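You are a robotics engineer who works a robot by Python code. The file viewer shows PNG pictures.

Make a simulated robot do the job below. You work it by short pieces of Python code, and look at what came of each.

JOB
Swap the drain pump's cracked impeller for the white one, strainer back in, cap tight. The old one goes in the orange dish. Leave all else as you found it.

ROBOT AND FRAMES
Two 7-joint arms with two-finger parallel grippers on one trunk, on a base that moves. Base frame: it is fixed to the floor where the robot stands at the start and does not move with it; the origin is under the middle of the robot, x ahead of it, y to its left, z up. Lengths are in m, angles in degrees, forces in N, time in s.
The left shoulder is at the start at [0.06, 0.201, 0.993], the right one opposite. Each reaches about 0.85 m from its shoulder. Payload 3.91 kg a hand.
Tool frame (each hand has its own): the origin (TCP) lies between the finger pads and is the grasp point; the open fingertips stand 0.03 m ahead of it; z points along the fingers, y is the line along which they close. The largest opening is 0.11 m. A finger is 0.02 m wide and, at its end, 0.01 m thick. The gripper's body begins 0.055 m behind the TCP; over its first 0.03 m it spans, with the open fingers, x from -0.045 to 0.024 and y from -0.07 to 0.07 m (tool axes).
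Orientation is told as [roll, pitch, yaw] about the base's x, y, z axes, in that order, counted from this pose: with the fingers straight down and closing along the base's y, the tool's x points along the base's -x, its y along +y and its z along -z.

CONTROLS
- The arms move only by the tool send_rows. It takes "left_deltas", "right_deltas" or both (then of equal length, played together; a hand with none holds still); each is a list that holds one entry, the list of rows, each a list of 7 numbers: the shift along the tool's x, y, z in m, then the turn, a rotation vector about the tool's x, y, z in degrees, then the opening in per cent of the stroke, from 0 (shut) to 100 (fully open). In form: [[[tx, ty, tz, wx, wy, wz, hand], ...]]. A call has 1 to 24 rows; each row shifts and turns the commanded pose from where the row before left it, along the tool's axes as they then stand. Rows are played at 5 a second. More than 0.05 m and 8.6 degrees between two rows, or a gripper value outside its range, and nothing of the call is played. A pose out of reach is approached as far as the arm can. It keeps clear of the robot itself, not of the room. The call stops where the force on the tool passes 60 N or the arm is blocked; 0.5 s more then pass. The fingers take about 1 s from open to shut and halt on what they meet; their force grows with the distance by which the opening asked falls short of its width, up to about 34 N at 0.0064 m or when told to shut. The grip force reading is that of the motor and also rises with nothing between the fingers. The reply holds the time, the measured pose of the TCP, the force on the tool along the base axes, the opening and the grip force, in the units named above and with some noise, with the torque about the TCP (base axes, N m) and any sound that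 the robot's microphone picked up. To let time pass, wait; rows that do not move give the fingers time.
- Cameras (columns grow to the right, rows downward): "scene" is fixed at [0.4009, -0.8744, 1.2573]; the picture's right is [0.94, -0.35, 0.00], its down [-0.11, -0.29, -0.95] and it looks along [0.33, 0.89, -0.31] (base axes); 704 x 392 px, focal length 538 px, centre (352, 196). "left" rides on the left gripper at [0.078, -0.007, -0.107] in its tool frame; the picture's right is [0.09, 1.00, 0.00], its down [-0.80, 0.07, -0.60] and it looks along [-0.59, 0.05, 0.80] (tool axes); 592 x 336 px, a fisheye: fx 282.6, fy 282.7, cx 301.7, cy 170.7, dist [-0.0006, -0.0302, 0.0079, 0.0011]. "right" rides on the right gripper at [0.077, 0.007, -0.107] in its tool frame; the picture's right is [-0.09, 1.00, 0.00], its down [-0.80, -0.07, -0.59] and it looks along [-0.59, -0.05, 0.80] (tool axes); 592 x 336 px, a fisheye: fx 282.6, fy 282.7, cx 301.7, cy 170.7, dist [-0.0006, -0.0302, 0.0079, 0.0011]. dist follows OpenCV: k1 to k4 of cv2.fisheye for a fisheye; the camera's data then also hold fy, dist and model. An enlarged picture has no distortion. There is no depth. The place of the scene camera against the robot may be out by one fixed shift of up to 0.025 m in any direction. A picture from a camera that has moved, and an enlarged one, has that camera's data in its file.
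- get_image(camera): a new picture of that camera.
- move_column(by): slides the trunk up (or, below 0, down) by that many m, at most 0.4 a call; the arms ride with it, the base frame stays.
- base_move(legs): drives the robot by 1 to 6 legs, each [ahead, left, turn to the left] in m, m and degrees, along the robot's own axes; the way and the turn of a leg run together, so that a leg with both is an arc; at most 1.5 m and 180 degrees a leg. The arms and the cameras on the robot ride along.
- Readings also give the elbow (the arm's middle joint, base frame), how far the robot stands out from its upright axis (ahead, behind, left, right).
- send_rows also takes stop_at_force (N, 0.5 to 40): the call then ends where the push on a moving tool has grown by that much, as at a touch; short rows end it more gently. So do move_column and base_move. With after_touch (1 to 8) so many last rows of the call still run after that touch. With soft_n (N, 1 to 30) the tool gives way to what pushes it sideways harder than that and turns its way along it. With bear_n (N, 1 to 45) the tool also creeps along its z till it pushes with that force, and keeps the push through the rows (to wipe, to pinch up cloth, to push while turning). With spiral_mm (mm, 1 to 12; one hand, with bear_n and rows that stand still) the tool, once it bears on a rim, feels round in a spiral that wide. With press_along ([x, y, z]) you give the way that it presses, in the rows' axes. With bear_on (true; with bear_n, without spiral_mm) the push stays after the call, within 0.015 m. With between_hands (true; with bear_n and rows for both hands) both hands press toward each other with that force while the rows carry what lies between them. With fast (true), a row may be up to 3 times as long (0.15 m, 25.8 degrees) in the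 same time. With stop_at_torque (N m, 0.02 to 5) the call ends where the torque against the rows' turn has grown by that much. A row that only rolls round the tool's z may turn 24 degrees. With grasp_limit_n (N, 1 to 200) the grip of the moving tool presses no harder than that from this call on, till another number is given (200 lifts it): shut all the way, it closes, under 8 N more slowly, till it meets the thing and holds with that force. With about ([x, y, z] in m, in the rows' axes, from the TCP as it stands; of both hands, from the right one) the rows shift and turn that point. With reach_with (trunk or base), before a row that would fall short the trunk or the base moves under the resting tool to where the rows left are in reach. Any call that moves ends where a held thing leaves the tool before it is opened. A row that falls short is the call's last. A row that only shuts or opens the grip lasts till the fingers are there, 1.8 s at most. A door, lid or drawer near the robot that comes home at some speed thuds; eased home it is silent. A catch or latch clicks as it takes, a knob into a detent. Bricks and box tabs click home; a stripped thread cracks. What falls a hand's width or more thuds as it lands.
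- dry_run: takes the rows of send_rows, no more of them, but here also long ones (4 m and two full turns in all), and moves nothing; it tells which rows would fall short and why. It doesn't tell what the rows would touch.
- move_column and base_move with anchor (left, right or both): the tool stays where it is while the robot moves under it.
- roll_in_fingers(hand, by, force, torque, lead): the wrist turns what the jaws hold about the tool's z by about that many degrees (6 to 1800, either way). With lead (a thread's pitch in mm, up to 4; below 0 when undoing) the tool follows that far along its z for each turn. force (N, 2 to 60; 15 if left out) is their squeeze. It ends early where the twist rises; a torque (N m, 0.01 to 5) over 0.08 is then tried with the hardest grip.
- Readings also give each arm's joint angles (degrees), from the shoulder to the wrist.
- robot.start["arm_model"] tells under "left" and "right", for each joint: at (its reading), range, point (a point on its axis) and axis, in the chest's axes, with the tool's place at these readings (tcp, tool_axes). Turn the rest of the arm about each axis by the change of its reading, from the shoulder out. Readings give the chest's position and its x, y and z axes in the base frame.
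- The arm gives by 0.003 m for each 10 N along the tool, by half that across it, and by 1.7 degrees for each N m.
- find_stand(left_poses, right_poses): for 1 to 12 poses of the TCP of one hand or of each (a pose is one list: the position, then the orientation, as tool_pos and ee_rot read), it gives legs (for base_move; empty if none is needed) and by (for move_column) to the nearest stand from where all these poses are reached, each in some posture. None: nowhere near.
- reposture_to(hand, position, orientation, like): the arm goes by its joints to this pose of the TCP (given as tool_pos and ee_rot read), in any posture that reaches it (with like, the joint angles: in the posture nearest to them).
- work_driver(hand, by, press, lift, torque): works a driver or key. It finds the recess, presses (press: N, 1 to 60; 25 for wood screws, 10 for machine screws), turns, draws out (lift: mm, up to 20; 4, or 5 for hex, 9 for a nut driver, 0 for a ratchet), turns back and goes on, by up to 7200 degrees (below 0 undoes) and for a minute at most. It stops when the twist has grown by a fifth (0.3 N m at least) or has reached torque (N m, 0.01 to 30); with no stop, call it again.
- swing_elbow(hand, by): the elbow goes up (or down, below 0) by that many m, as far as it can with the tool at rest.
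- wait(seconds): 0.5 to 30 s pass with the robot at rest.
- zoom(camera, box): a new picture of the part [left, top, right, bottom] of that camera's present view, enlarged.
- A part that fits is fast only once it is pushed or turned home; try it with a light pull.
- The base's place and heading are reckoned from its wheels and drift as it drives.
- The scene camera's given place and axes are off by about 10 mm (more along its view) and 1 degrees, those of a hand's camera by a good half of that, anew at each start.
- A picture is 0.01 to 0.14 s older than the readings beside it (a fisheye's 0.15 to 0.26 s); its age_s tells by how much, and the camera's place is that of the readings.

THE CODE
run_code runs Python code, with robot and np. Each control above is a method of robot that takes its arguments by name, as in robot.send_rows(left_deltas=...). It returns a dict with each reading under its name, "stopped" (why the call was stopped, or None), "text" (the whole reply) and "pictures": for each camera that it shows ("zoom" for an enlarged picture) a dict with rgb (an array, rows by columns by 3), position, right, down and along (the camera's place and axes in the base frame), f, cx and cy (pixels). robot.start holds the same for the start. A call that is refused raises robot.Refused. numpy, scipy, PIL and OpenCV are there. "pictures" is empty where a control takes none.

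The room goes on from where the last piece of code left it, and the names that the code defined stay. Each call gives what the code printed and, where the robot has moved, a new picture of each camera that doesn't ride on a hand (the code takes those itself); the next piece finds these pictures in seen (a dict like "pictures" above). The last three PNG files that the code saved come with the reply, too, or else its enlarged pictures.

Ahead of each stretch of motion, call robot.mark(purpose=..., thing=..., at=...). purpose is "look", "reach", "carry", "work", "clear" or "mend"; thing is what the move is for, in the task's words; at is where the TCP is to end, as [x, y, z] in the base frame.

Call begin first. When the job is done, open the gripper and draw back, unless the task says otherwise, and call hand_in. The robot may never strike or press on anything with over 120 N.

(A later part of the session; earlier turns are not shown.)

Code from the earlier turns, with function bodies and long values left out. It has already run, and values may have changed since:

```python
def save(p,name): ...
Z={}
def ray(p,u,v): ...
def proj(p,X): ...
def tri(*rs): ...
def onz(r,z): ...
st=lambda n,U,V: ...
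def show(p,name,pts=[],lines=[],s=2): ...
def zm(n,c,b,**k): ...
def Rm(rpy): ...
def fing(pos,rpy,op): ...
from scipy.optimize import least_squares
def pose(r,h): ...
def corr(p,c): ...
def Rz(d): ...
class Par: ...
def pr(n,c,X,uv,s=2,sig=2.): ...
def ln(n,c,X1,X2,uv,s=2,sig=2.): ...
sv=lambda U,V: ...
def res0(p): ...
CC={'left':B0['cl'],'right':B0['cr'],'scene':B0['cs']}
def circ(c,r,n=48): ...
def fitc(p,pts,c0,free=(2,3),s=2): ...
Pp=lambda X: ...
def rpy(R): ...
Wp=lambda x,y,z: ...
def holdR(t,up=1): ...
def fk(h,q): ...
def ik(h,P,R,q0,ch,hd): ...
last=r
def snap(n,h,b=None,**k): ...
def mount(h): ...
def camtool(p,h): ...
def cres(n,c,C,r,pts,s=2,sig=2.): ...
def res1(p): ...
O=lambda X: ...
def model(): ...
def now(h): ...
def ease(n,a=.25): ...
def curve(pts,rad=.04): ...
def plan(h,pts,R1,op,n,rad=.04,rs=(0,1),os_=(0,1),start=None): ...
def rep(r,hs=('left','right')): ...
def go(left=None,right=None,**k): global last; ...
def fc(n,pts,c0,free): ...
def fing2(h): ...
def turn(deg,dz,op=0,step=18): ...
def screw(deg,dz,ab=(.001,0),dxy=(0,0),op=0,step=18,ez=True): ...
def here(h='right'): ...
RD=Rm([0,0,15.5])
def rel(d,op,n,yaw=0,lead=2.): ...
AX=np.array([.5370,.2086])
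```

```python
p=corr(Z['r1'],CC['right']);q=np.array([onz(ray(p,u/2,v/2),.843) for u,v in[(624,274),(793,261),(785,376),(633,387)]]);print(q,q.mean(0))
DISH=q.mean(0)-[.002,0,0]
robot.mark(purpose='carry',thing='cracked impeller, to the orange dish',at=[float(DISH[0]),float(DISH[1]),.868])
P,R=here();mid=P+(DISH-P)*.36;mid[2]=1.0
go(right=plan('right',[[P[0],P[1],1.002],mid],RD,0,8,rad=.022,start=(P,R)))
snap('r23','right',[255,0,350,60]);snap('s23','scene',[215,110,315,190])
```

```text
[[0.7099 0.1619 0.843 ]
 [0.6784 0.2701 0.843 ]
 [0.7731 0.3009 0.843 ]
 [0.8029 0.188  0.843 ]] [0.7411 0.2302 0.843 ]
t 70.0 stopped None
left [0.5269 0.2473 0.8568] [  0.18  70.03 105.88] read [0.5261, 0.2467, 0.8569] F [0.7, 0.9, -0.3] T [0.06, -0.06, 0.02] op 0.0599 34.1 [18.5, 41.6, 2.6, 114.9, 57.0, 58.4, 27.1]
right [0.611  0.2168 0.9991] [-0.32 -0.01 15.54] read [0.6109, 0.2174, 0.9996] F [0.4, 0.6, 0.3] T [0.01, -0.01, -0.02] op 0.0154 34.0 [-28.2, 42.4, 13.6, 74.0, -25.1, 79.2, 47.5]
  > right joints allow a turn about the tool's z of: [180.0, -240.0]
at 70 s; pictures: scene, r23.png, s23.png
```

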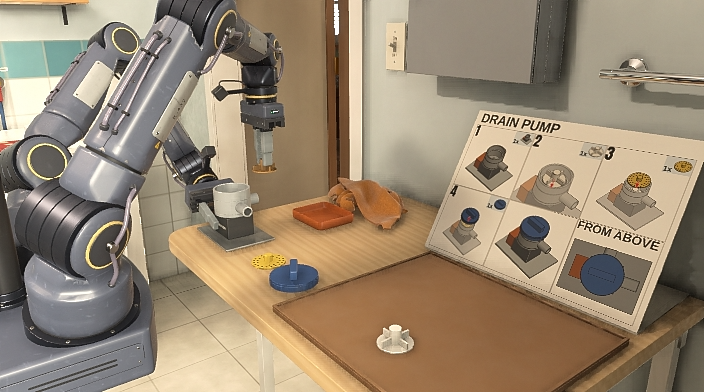

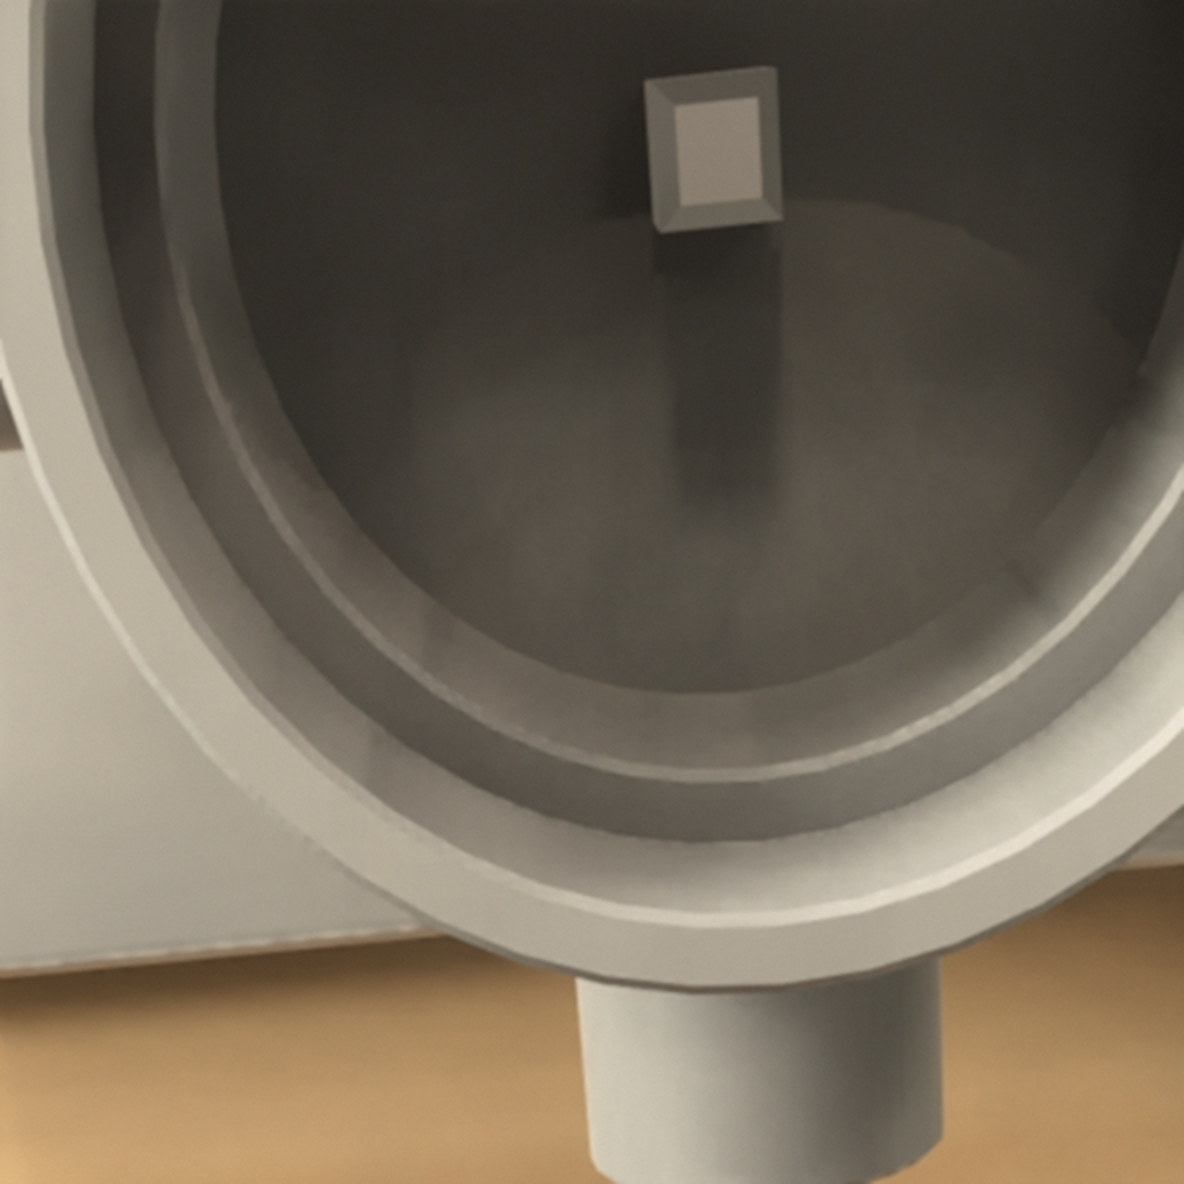

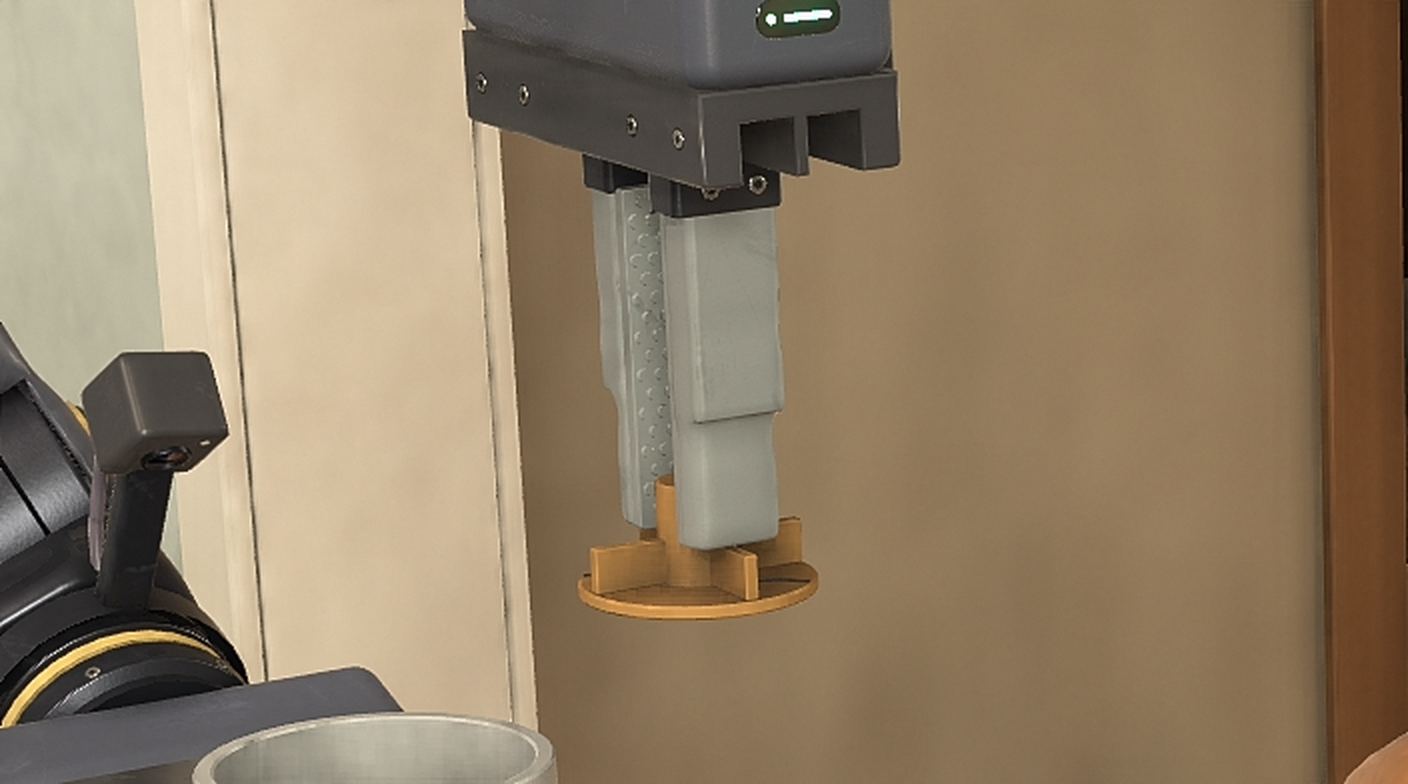

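```python
p=corr(Z['r23'],CC['right']);q=np.array([onz(ray(p,u/2,v/2),.888) for u,v in[(645,80),(776,66),(783,220),(656,234)]]);print(q.mean(0),[(np.linalg.norm(q[i]-q[i-1]).round(4),np.degrees(np.arctan2(*(q[i]-q[i-1])[[1,0]])).round(1)%90) for i in range(4)])
snap('r23b','right',[215,75,395,255])
P,R=here()
go(right=plan('right',[[DISH[0],DISH[1],.965],[DISH[0],DISH[1],.876]],RD,0,9,rad=.05,start=(P,R)))
go(right=[[0,0,d,0,0,0,0] for d in [.003,.002]+[.0012]*9],stop_at_force=3)
snap('r24','right',[150,0,450,230]);snap('s24','scene',[270,150,400,240])
```

```text
[0.5423 0.2098 0.888 ] [(np.float64(0.0075), np.float64(16.30000000000001)), (np.float64(0.0076), np.float64(15.299999999999997)), (np.float64(0.0074), np.float64(15.7)), (np.float64(0.0075), np.float64(16.299999999999997))]
t 72.2 stopped None
left [0.5268 0.2474 0.8568] [  0.16  69.99 105.91] read [0.526, 0.2468, 0.8569] F [-1.3, 0.2, -0.7] T [0.08, -0.05, 0.06] op 0.0599 34.4 [18.6, 41.5, 2.6, 115.1, 57.0, 58.3, 27.1]
right [0.7383 0.2303 0.8755] [ 0.14  0.01 15.39] read [0.7401, 0.2309, 0.8751] F [-0.5, 0.3, -0.5] T [0.01, 0.03, 0.0] op 0.0154 33.8 [-19.9, 64.5, 9.2, 52.0, -27.6, 74.3, 34.6]
  > right joints allow a turn about the tool's z of: [160.0, -220.0]
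t 74.2 stopped stopped in row 8 (right hand): the force on the tool changed by as much as was asked; the commanded pose now lies on the row's line, as far along as the tool got
left [0.5268 0.2474 0.8568] [  0.16  69.99 105.91] read [0.526, 0.2468, 0.8569] F [-0.1, 0.7, -0.3] T [0.12, 0.02, 0.06] op 0.0599 33.2 [18.5, 41.5, 2.6, 115.0, 57.0, 58.3, 27.1]
right [0.7381 0.2312 0.8675] [ 0.04 -0.06 15.67] read [0.738, 0.231, 0.8671] F [0.1, 1.5, -0.2] T [0.01, -0.03, -0.01] op 0.0154 33.4 [-19.8, 65.1, 9.0, 52.5, -27.6, 73.3, 34.8]
  > right joints allow a turn about the tool's z of: [160.0, -220.0]
  > stopped in row 8 (right hand): the force on the tool changed by as much as was asked; the commanded pose now lies on the row's line, as far along as the tool got
at 74 s; pictures: scene, r23b.png, r24.png, s24.png
```

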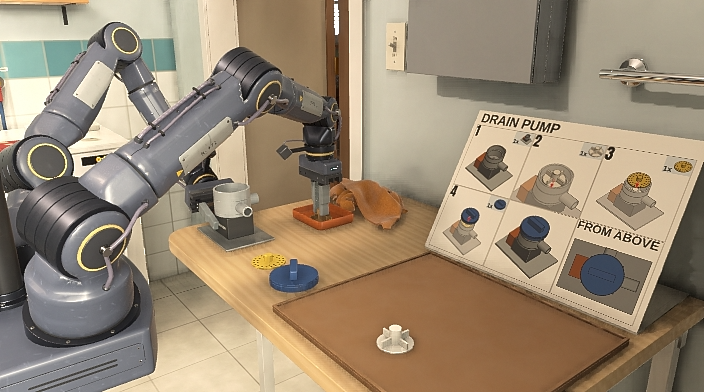

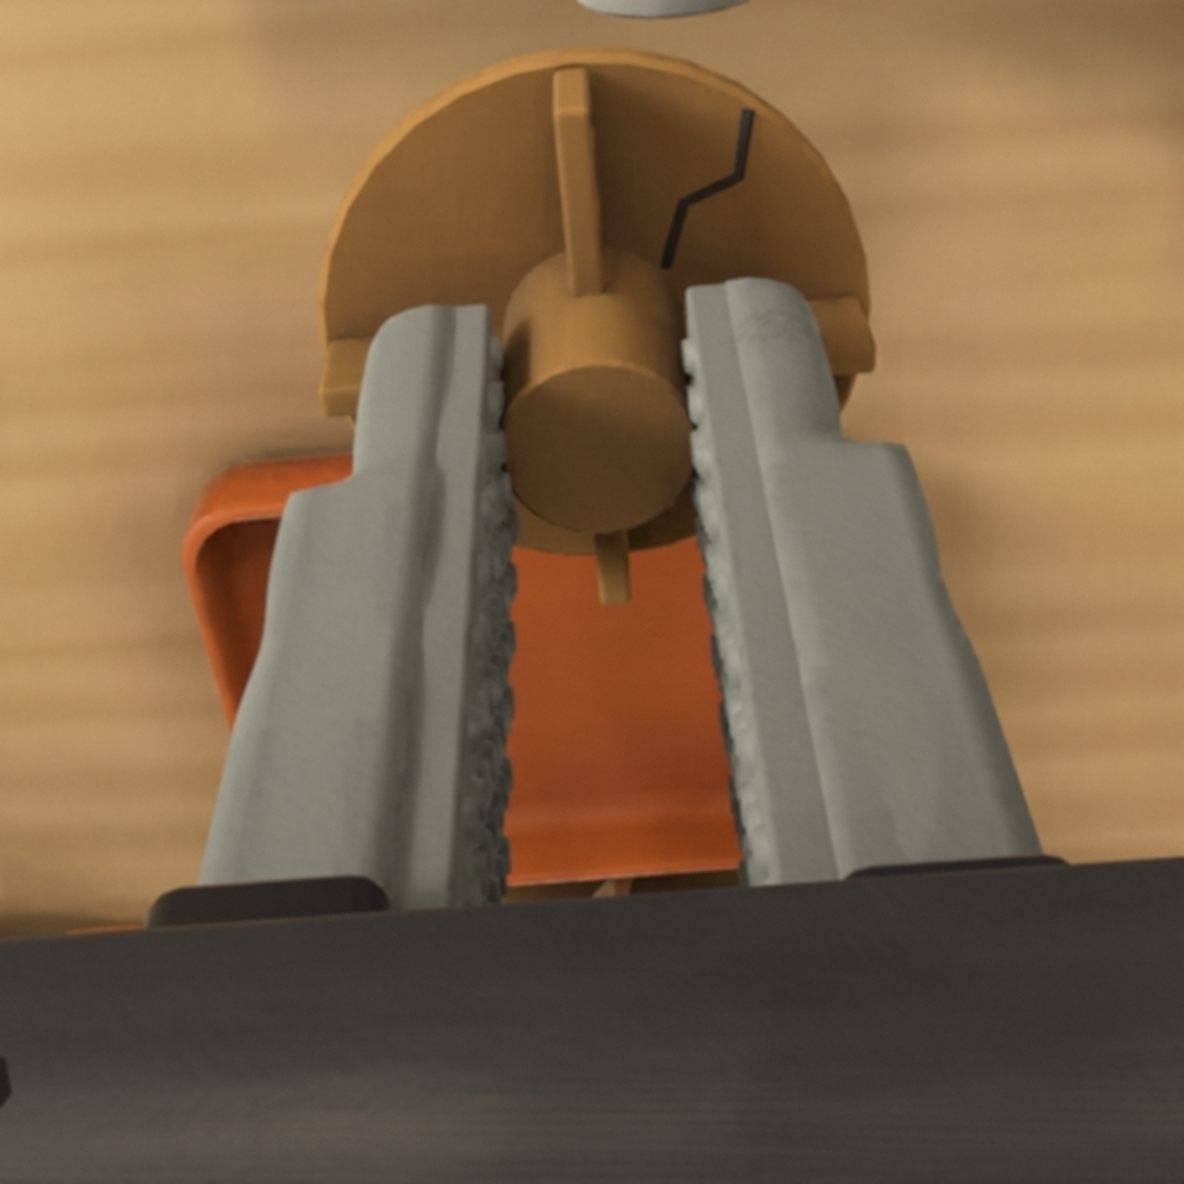

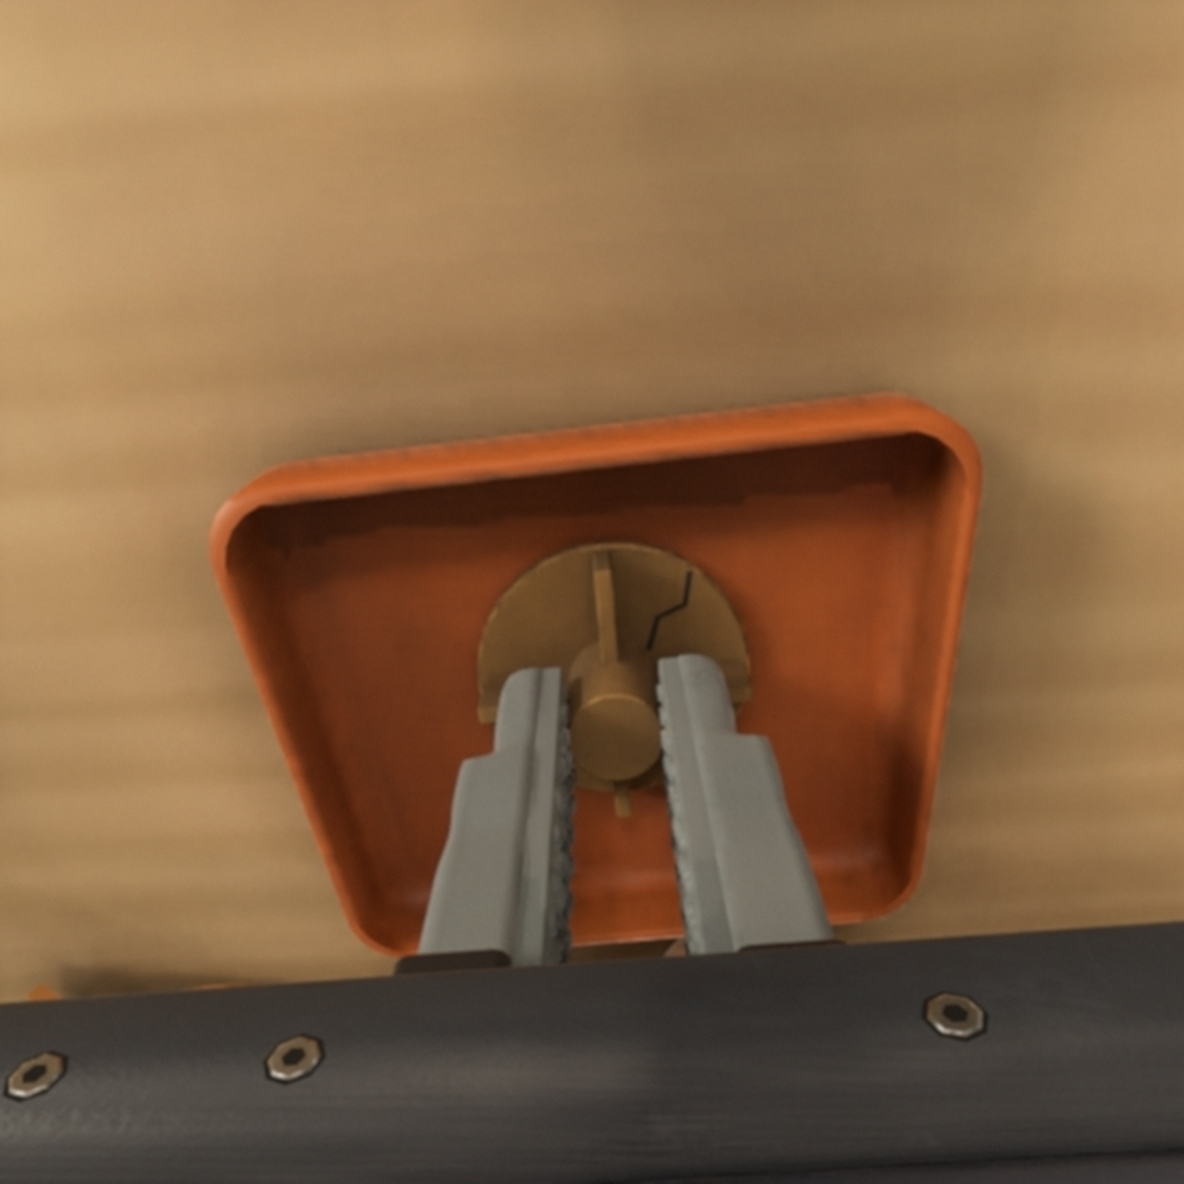

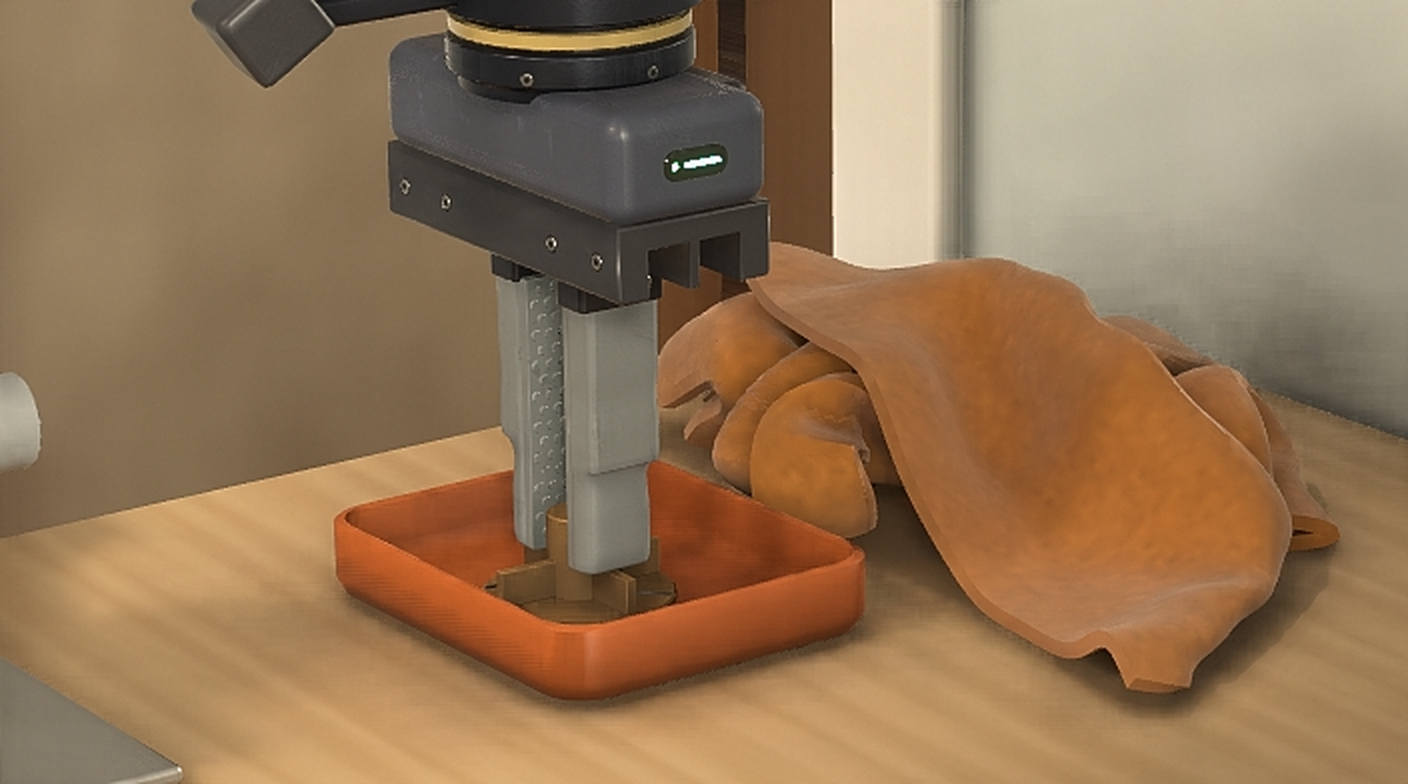

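```python
P,R=here()
robot.mark(purpose='clear',thing='cracked impeller',at=[float(x) for x in P+[0,0,.04]])
go(right=[[0,0,0,0,0,0,28]])
robot.mark(purpose='reach',thing='white impeller',at=[.6762,-.3035,.869])
P,R=here()
go(right=plan('right',[P+[0,0,.085],[.6762,-.3035,.955],[.6762,-.3035,.895]],Rm([0,0,16]),28,20,rad=.055,start=(P,R)))
snap('r25','right',[215,45,395,225]);snap('s25','scene',[345,280,445,365])
```

```text
t 75.0 stopped None
left [0.5268 0.2474 0.8568] [  0.16  69.99 105.91] read [0.526, 0.2468, 0.8569] F [-0.7, 1.8, 0.3] T [0.09, -0.05, 0.03] op 0.0599 34.0 [18.6, 41.5, 2.6, 115.0, 57.0, 58.3, 27.1]
right [0.7381 0.2305 0.8666] [ 0.01 -0.05 15.48] read [0.7387, 0.2306, 0.8679] F [0.9, -0.1, 0.1] T [-0.02, 0.0, 0.0] op 0.0305 0.1 [-19.7, 65.0, 9.0, 52.6, -27.6, 73.3, 34.7]
  > right joints allow a turn about the tool's z of: [160.0, -220.0]
t 80.0 stopped None
left [0.5269 0.2475 0.8568] [  0.18  70.11 105.83] read [0.526, 0.2469, 0.8569] F [-0.8, 3.6, 0.9] T [-0.05, -0.03, -0.03] op 0.0599 34.4 [18.7, 41.6, 2.5, 114.8, 56.8, 58.6, 27.2]
right [ 0.6746 -0.304   0.8934] [ 0.24  0.06 16.02] read [0.6766, -0.3044, 0.894] F [0.7, 0.0, -0.3] T [-0.02, 0.01, 0.0] op 0.0305 0.2 [33.5, 19.7, -1.2, 93.3, -18.9, 56.9, -26.0]
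  > right joints allow a turn about the tool's z of: [260.0, -160.0]
at 80 s; pictures: scene, r25.png, s25.png
```

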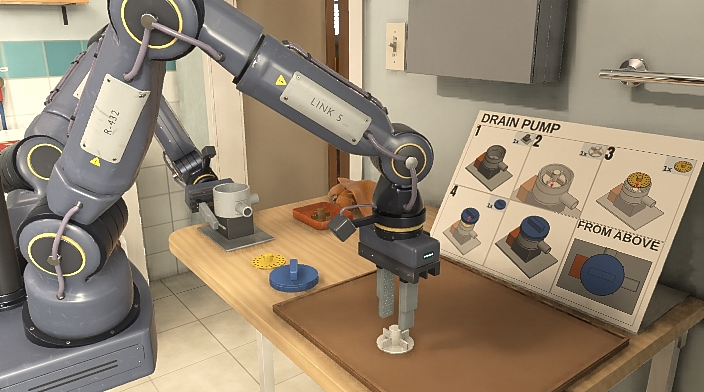

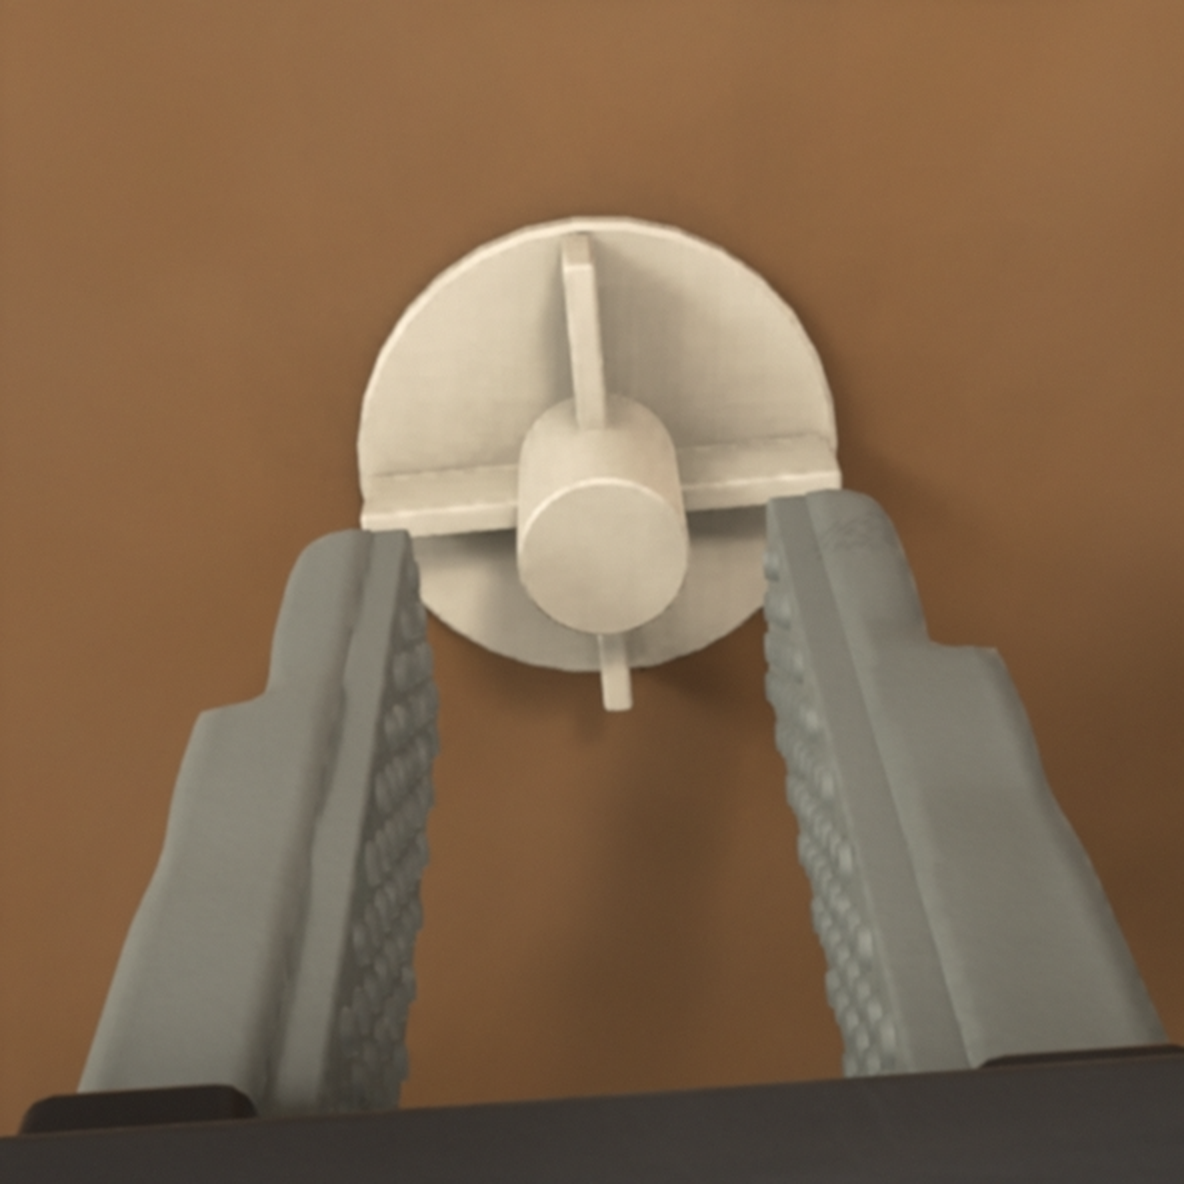

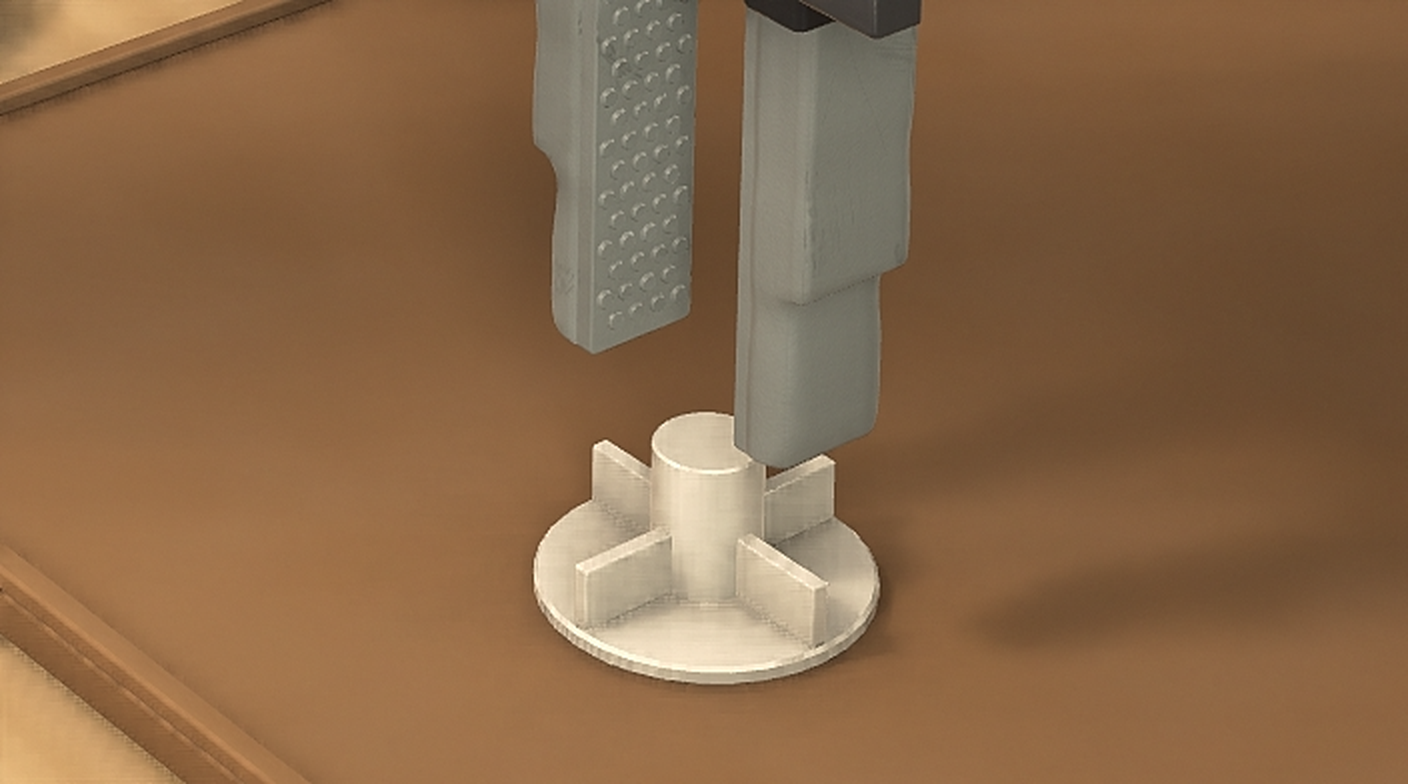

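```python
def tcam(n):
    p=corr(Z[n],CC['right']);P,R=camtool(Z[n],'right');q=dict(p);q['position']=R.T@(p['position']-P)
    for k in('right','down','along'):q[k]=R.T@p[k]
    return q
def cr_(p,C,r,pts,s=2):
    o=[];C=np.array(C)
    for u,v in pts:
        O_,d=ray(p,u/s,v/s);X=O_+d*(C[2]-O_[2])/d[2];e=X-C;e/=np.linalg.norm(e)
        a,b=proj(p,np.array([C+r*e,C+r*e+1e-4*np.array([-e[1],e[0],0])]))*s;t=(b-a)/np.linalg.norm(b-a);w=np.array([u,v])-a;o.append(t[0]*w[1]-t[1]*w[0])
    return np.array(o)
OBS={'r23b':dict(v=[(572,113),(615,603),(321,403),(876,358)],d=[(323,280),(350,195),(420,110),(500,64),(590,49),(690,63),(780,118),(845,200),(869,290),(530,549),(680,540)],h=[(503,445),(530,385),(598,361),(665,384),(692,445),(665,508),(598,532),(530,508)]),
     'r25':dict(v=[(579,266),(619,709),(361,526),(840,483)],d=[(358,445),(380,350),(440,273),(510,233),(595,216),(690,232),(770,285),(820,365),(836,440),(470,640),(560,668),(700,651)],h=[(518,555),(542,502),(603,479),(663,501),(689,555),(663,611),(603,633),(542,611)])}
def impres(n,x,g):
    p=tcam(n);o=OBS[n];rv,rd,rh,hd,hh=g
    Vv=np.array([x[:3]+Rz(x[3])@np.array(a)*rv for a in[(1,0,0),(-1,0,0),(0,-1,0),(0,1,0)]])
    return np.r_[(proj(p,Vv)*2-np.array(o['v'])).ravel(),cr_(p,x[:3]+[0,0,hd],rd,o['d']),cr_(p,x[:3]-[0,0,hh],rh,o['h'])]
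f=lambda x:np.r_[impres('r23b',x[:4],x[8:]),impres('r25',x[4:8],x[8:]),(x[2]-.0308)*1e5]
o=least_squares(f,[0,0,.031,0,0,0,.055,0,.024,.0257,.0085,.011,.012],x_scale=[.001]*3+[1]+[.001]*3+[1]+[.001]*5);print(o.x,np.sqrt(np.mean(o.fun**2)));G=o.x[8:];XO=o.x[:4];print(o.x[4:8]-XO)
p=corr(Z['s25'],CC['scene']);P,R=here()
print([R.T@(onz(ray(p,u/2,v/2),P[2]-.03)-P) for u,v in[(594,353),(690,316),(735,446)]],[R.T@(onz(ray(p,708/2,442/2),z)-P) for z in(.850,.852)])
```

```text
[ 0.0006 -0.      0.0308  0.1522 -0.0003  0.0009  0.0516 -0.213   0.0247  0.0259  0.0082  0.0108  0.0119] 1.7531213285146197
[-0.0009  0.0009  0.0208 -0.3652]
[array([0.0094, 0.0138, 0.0301]), array([-0.0093,  0.0133,  0.03  ]), array([ 0.0099, -0.0186,  0.0299])] [array([-0.0028,  0.0012,  0.0437]), array([-0.0006, -0.0011,  0.0417])]
at 80 s; pictures: none, as the robot has not moved
```

```python
go(right=rel([-.001,.0009,.0212],23,4,yaw=-.3))
snap('r26','right',[215,75,395,255]);snap('s26','scene',[345,280,445,365])
```

```text
t 81.1 stopped None
left [0.5269 0.2474 0.8568] [  0.18  70.11 105.83] read [0.526, 0.2469, 0.8569] F [-1.4, 3.4, 0.4] T [-0.04, -0.02, -0.08] op 0.0599 33.9 [18.7, 41.6, 2.5, 114.8, 56.8, 58.6, 27.2]
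right [ 0.6761 -0.3015  0.8708] [ 0.37  0.12 16.05] read [0.6757, -0.302, 0.8721] F [0.3, -0.8, 0.3] T [0.02, 0.0, 0.0] op 0.0256 0.1 [33.7, 21.8, -1.6, 94.6, -19.4, 53.6, -25.4]
  > right joints allow a turn about the tool's z of: [260.0, -160.0]
at 81 s; pictures: scene, r26.png, s26.png
```

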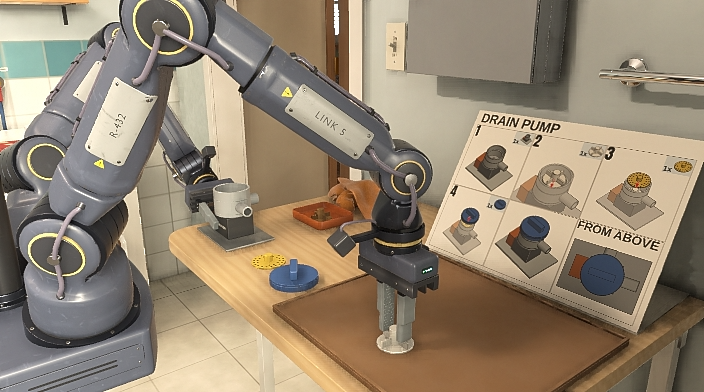

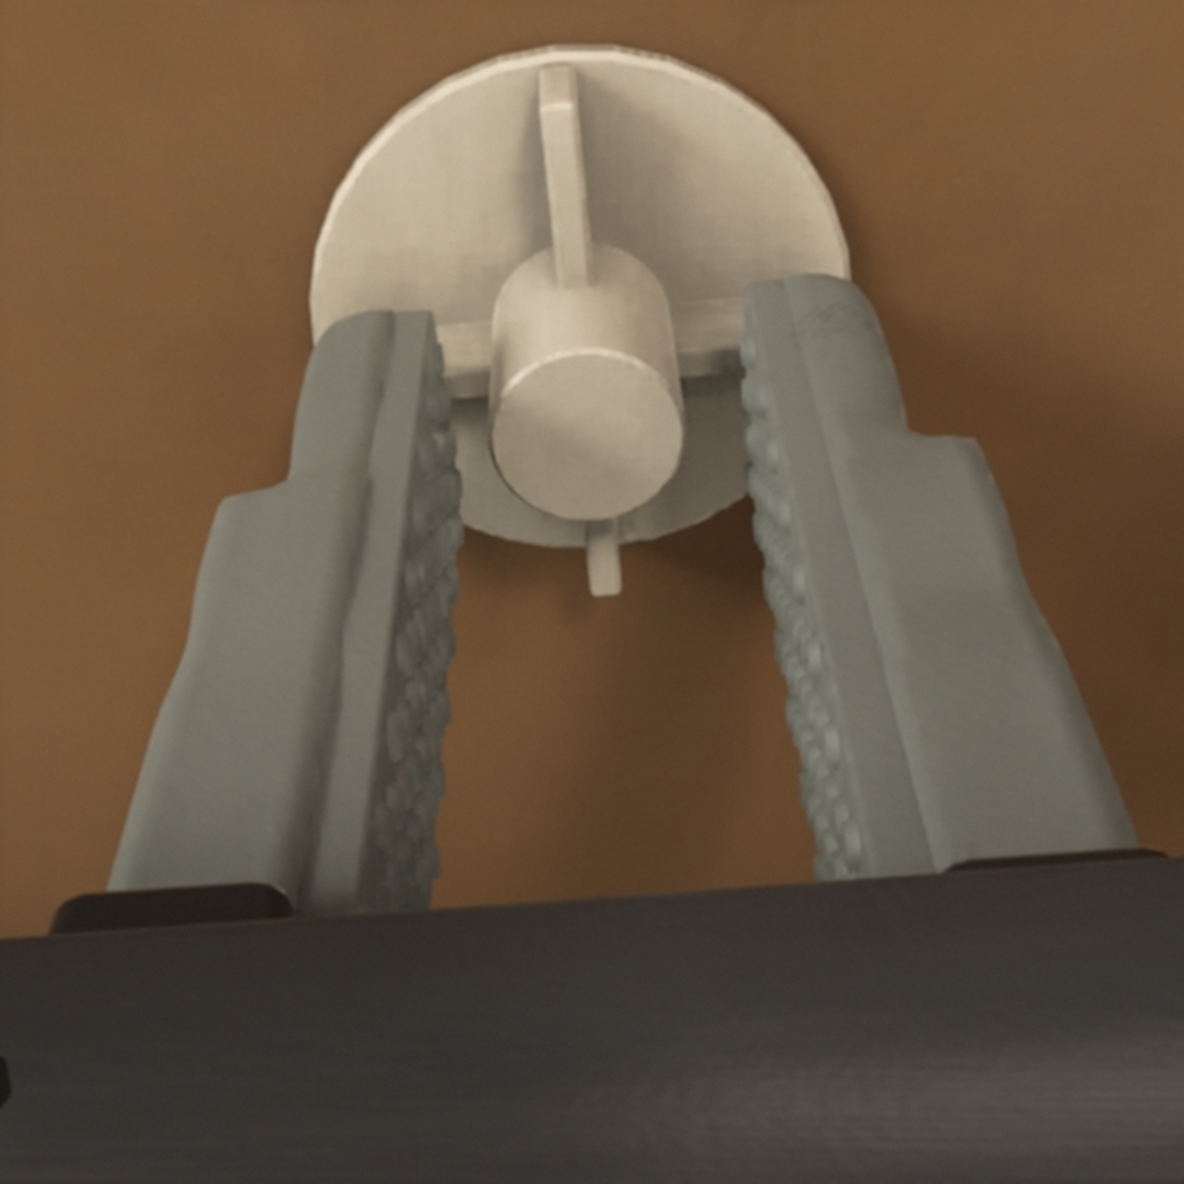

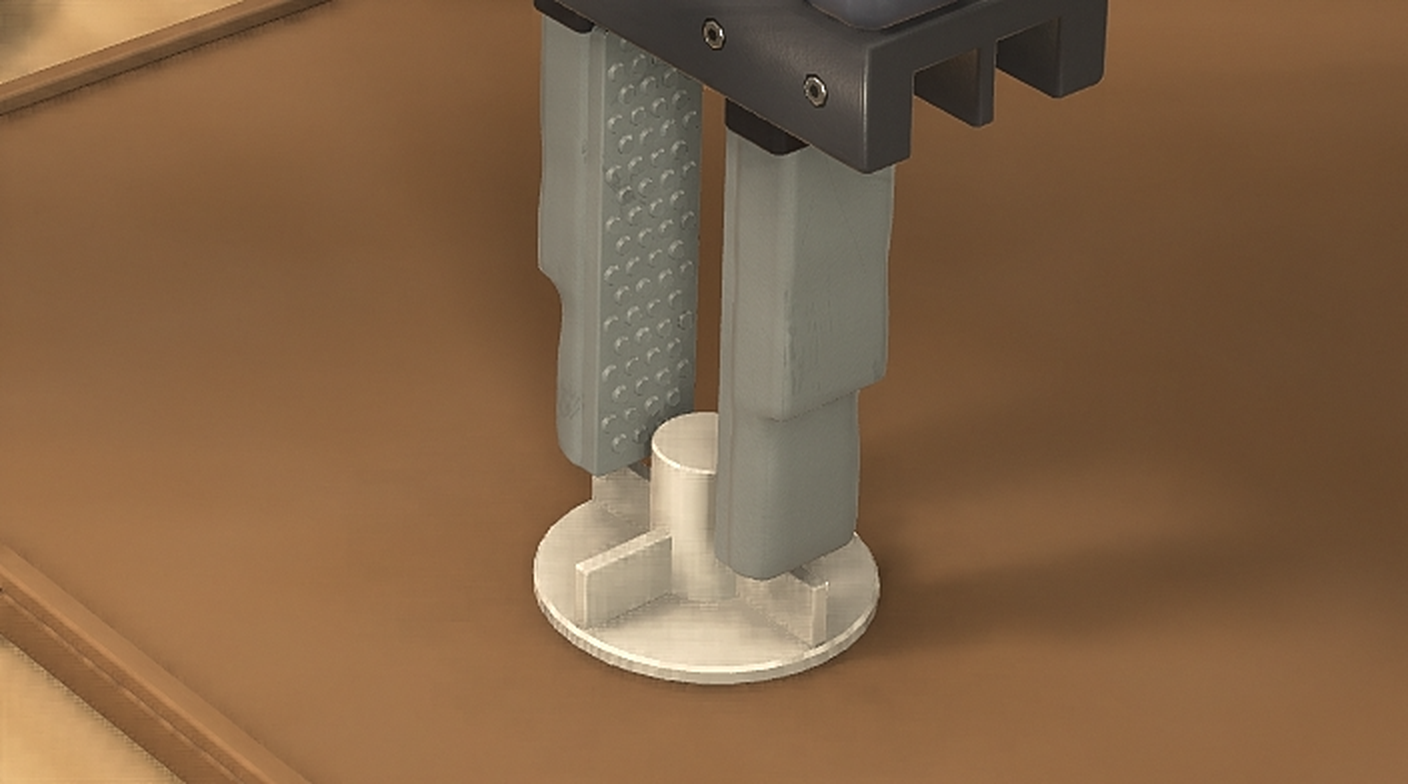

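```python
go(right=[[0,-.0007,.001,0,0,0,20],[0,0,0,0,0,0,0]])
snap('r27','right',[215,75,395,255])
```

```text
t 81.8 stopped None
left [0.5269 0.2474 0.8568] [  0.18  70.11 105.83] read [0.526, 0.2469, 0.8569] F [-1.0, 2.5, -0.6] T [0.0, -0.03, -0.07] op 0.0599 33.5 [18.6, 41.7, 2.6, 114.8, 56.8, 58.6, 27.2]
right [ 0.674  -0.3024  0.8695] [ 0.32  0.19 15.98] read [0.6765, -0.303, 0.8711] F [0.3, 0.8, 2.3] T [0.0, -0.04, 0.01] op 0.0156 34.6 [33.8, 21.9, -1.6, 94.6, -19.4, 53.4, -25.4]
  > right joints allow a turn about the tool's z of: [260.0, -160.0]
at 82 s; pictures: scene, r27.png
```

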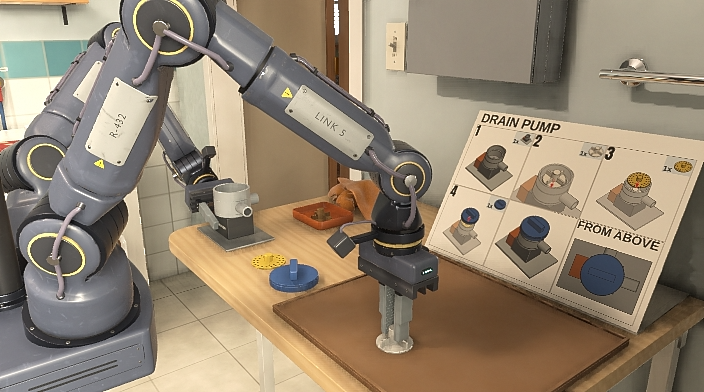

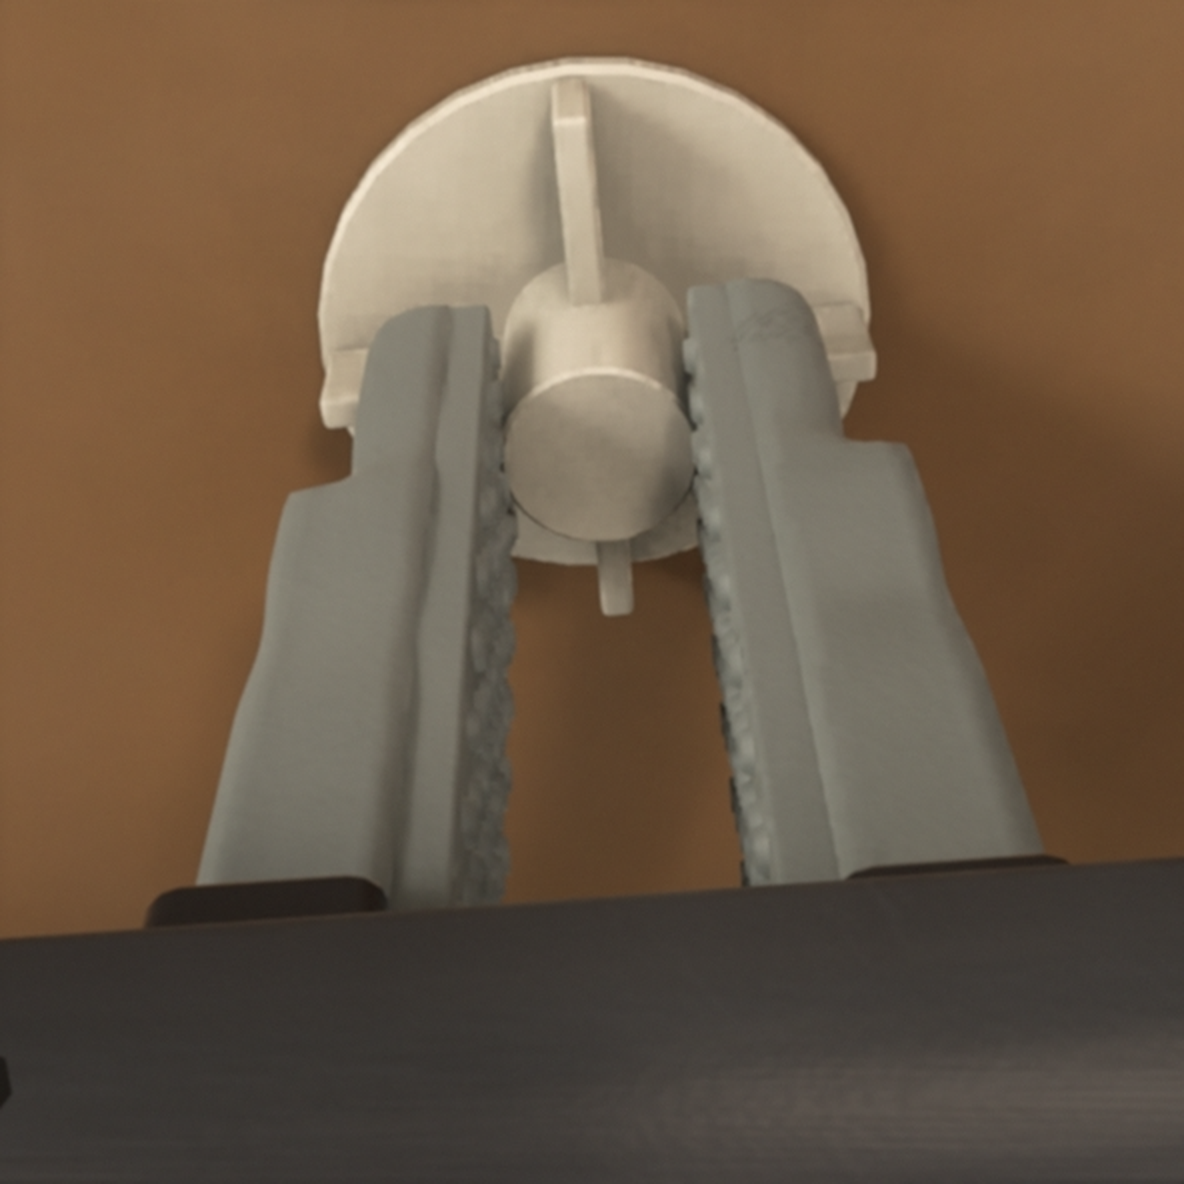

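```python
OBS['r27']=dict(v=[(570,122),(618,614),(321,415),(876,365)],d=[(320,310),(345,212),(415,122),(500,73),(590,57),(690,72),(780,127),(845,210),(869,300),(530,557),(680,551)],h=[(504,455),(530,394),(599,369),(666,393),(693,455),(666,517),(599,541),(531,517)])
o=least_squares(lambda x:impres('r27',x,G),XO,x_scale=[.001]*3+[1]);XN=o.x;print(XN-XO,np.sqrt(np.mean(o.fun**2)))
robot.mark(purpose='carry',thing='white impeller, onto the pump shaft',at=[.5368,.2088,.923])
P,R=here();RI=Rm([0,0,15.4])
rr=plan('right',[P+[0,0,.09],Wp(-.003,-.13,1.005),[.5368,.2088,1.008],[.5368,.2088,.975]],RI,0,19,rad=.06,start=(P,R))
rr+=[[0,0,d,0,0,0,0] for d in[.006,.006,.005,.003]]
go(right=rr)
snap('l28','left',[150,0,450,120]);snap('r28','right',[215,60,395,240])
```

```text
[-0.0005 -0.     -0.0008 -0.5208] 1.957214762381979
t 87.5 stopped None
left [0.5268 0.2475 0.8567] [  0.16  70.01 105.86] read [0.526, 0.2469, 0.8569] F [-0.9, 0.5, 0.5] T [0.04, 0.06, -0.05] op 0.0599 34.0 [18.6, 41.6, 2.6, 114.9, 56.9, 58.4, 27.1]
right [0.5358 0.208  0.9547] [ 0.06 -0.31 15.5 ] read [0.5359, 0.208, 0.9559] F [-0.5, -0.1, -0.2] T [-0.03, -0.02, 0.0] op 0.0156 34.0 [-26.8, 38.6, 21.1, 92.6, -29.5, 68.5, 60.5]
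  > right joints allow a turn about the tool's z of: [180.0, -260.0]
at 87 s; pictures: scene, l28.png, r28.png
```

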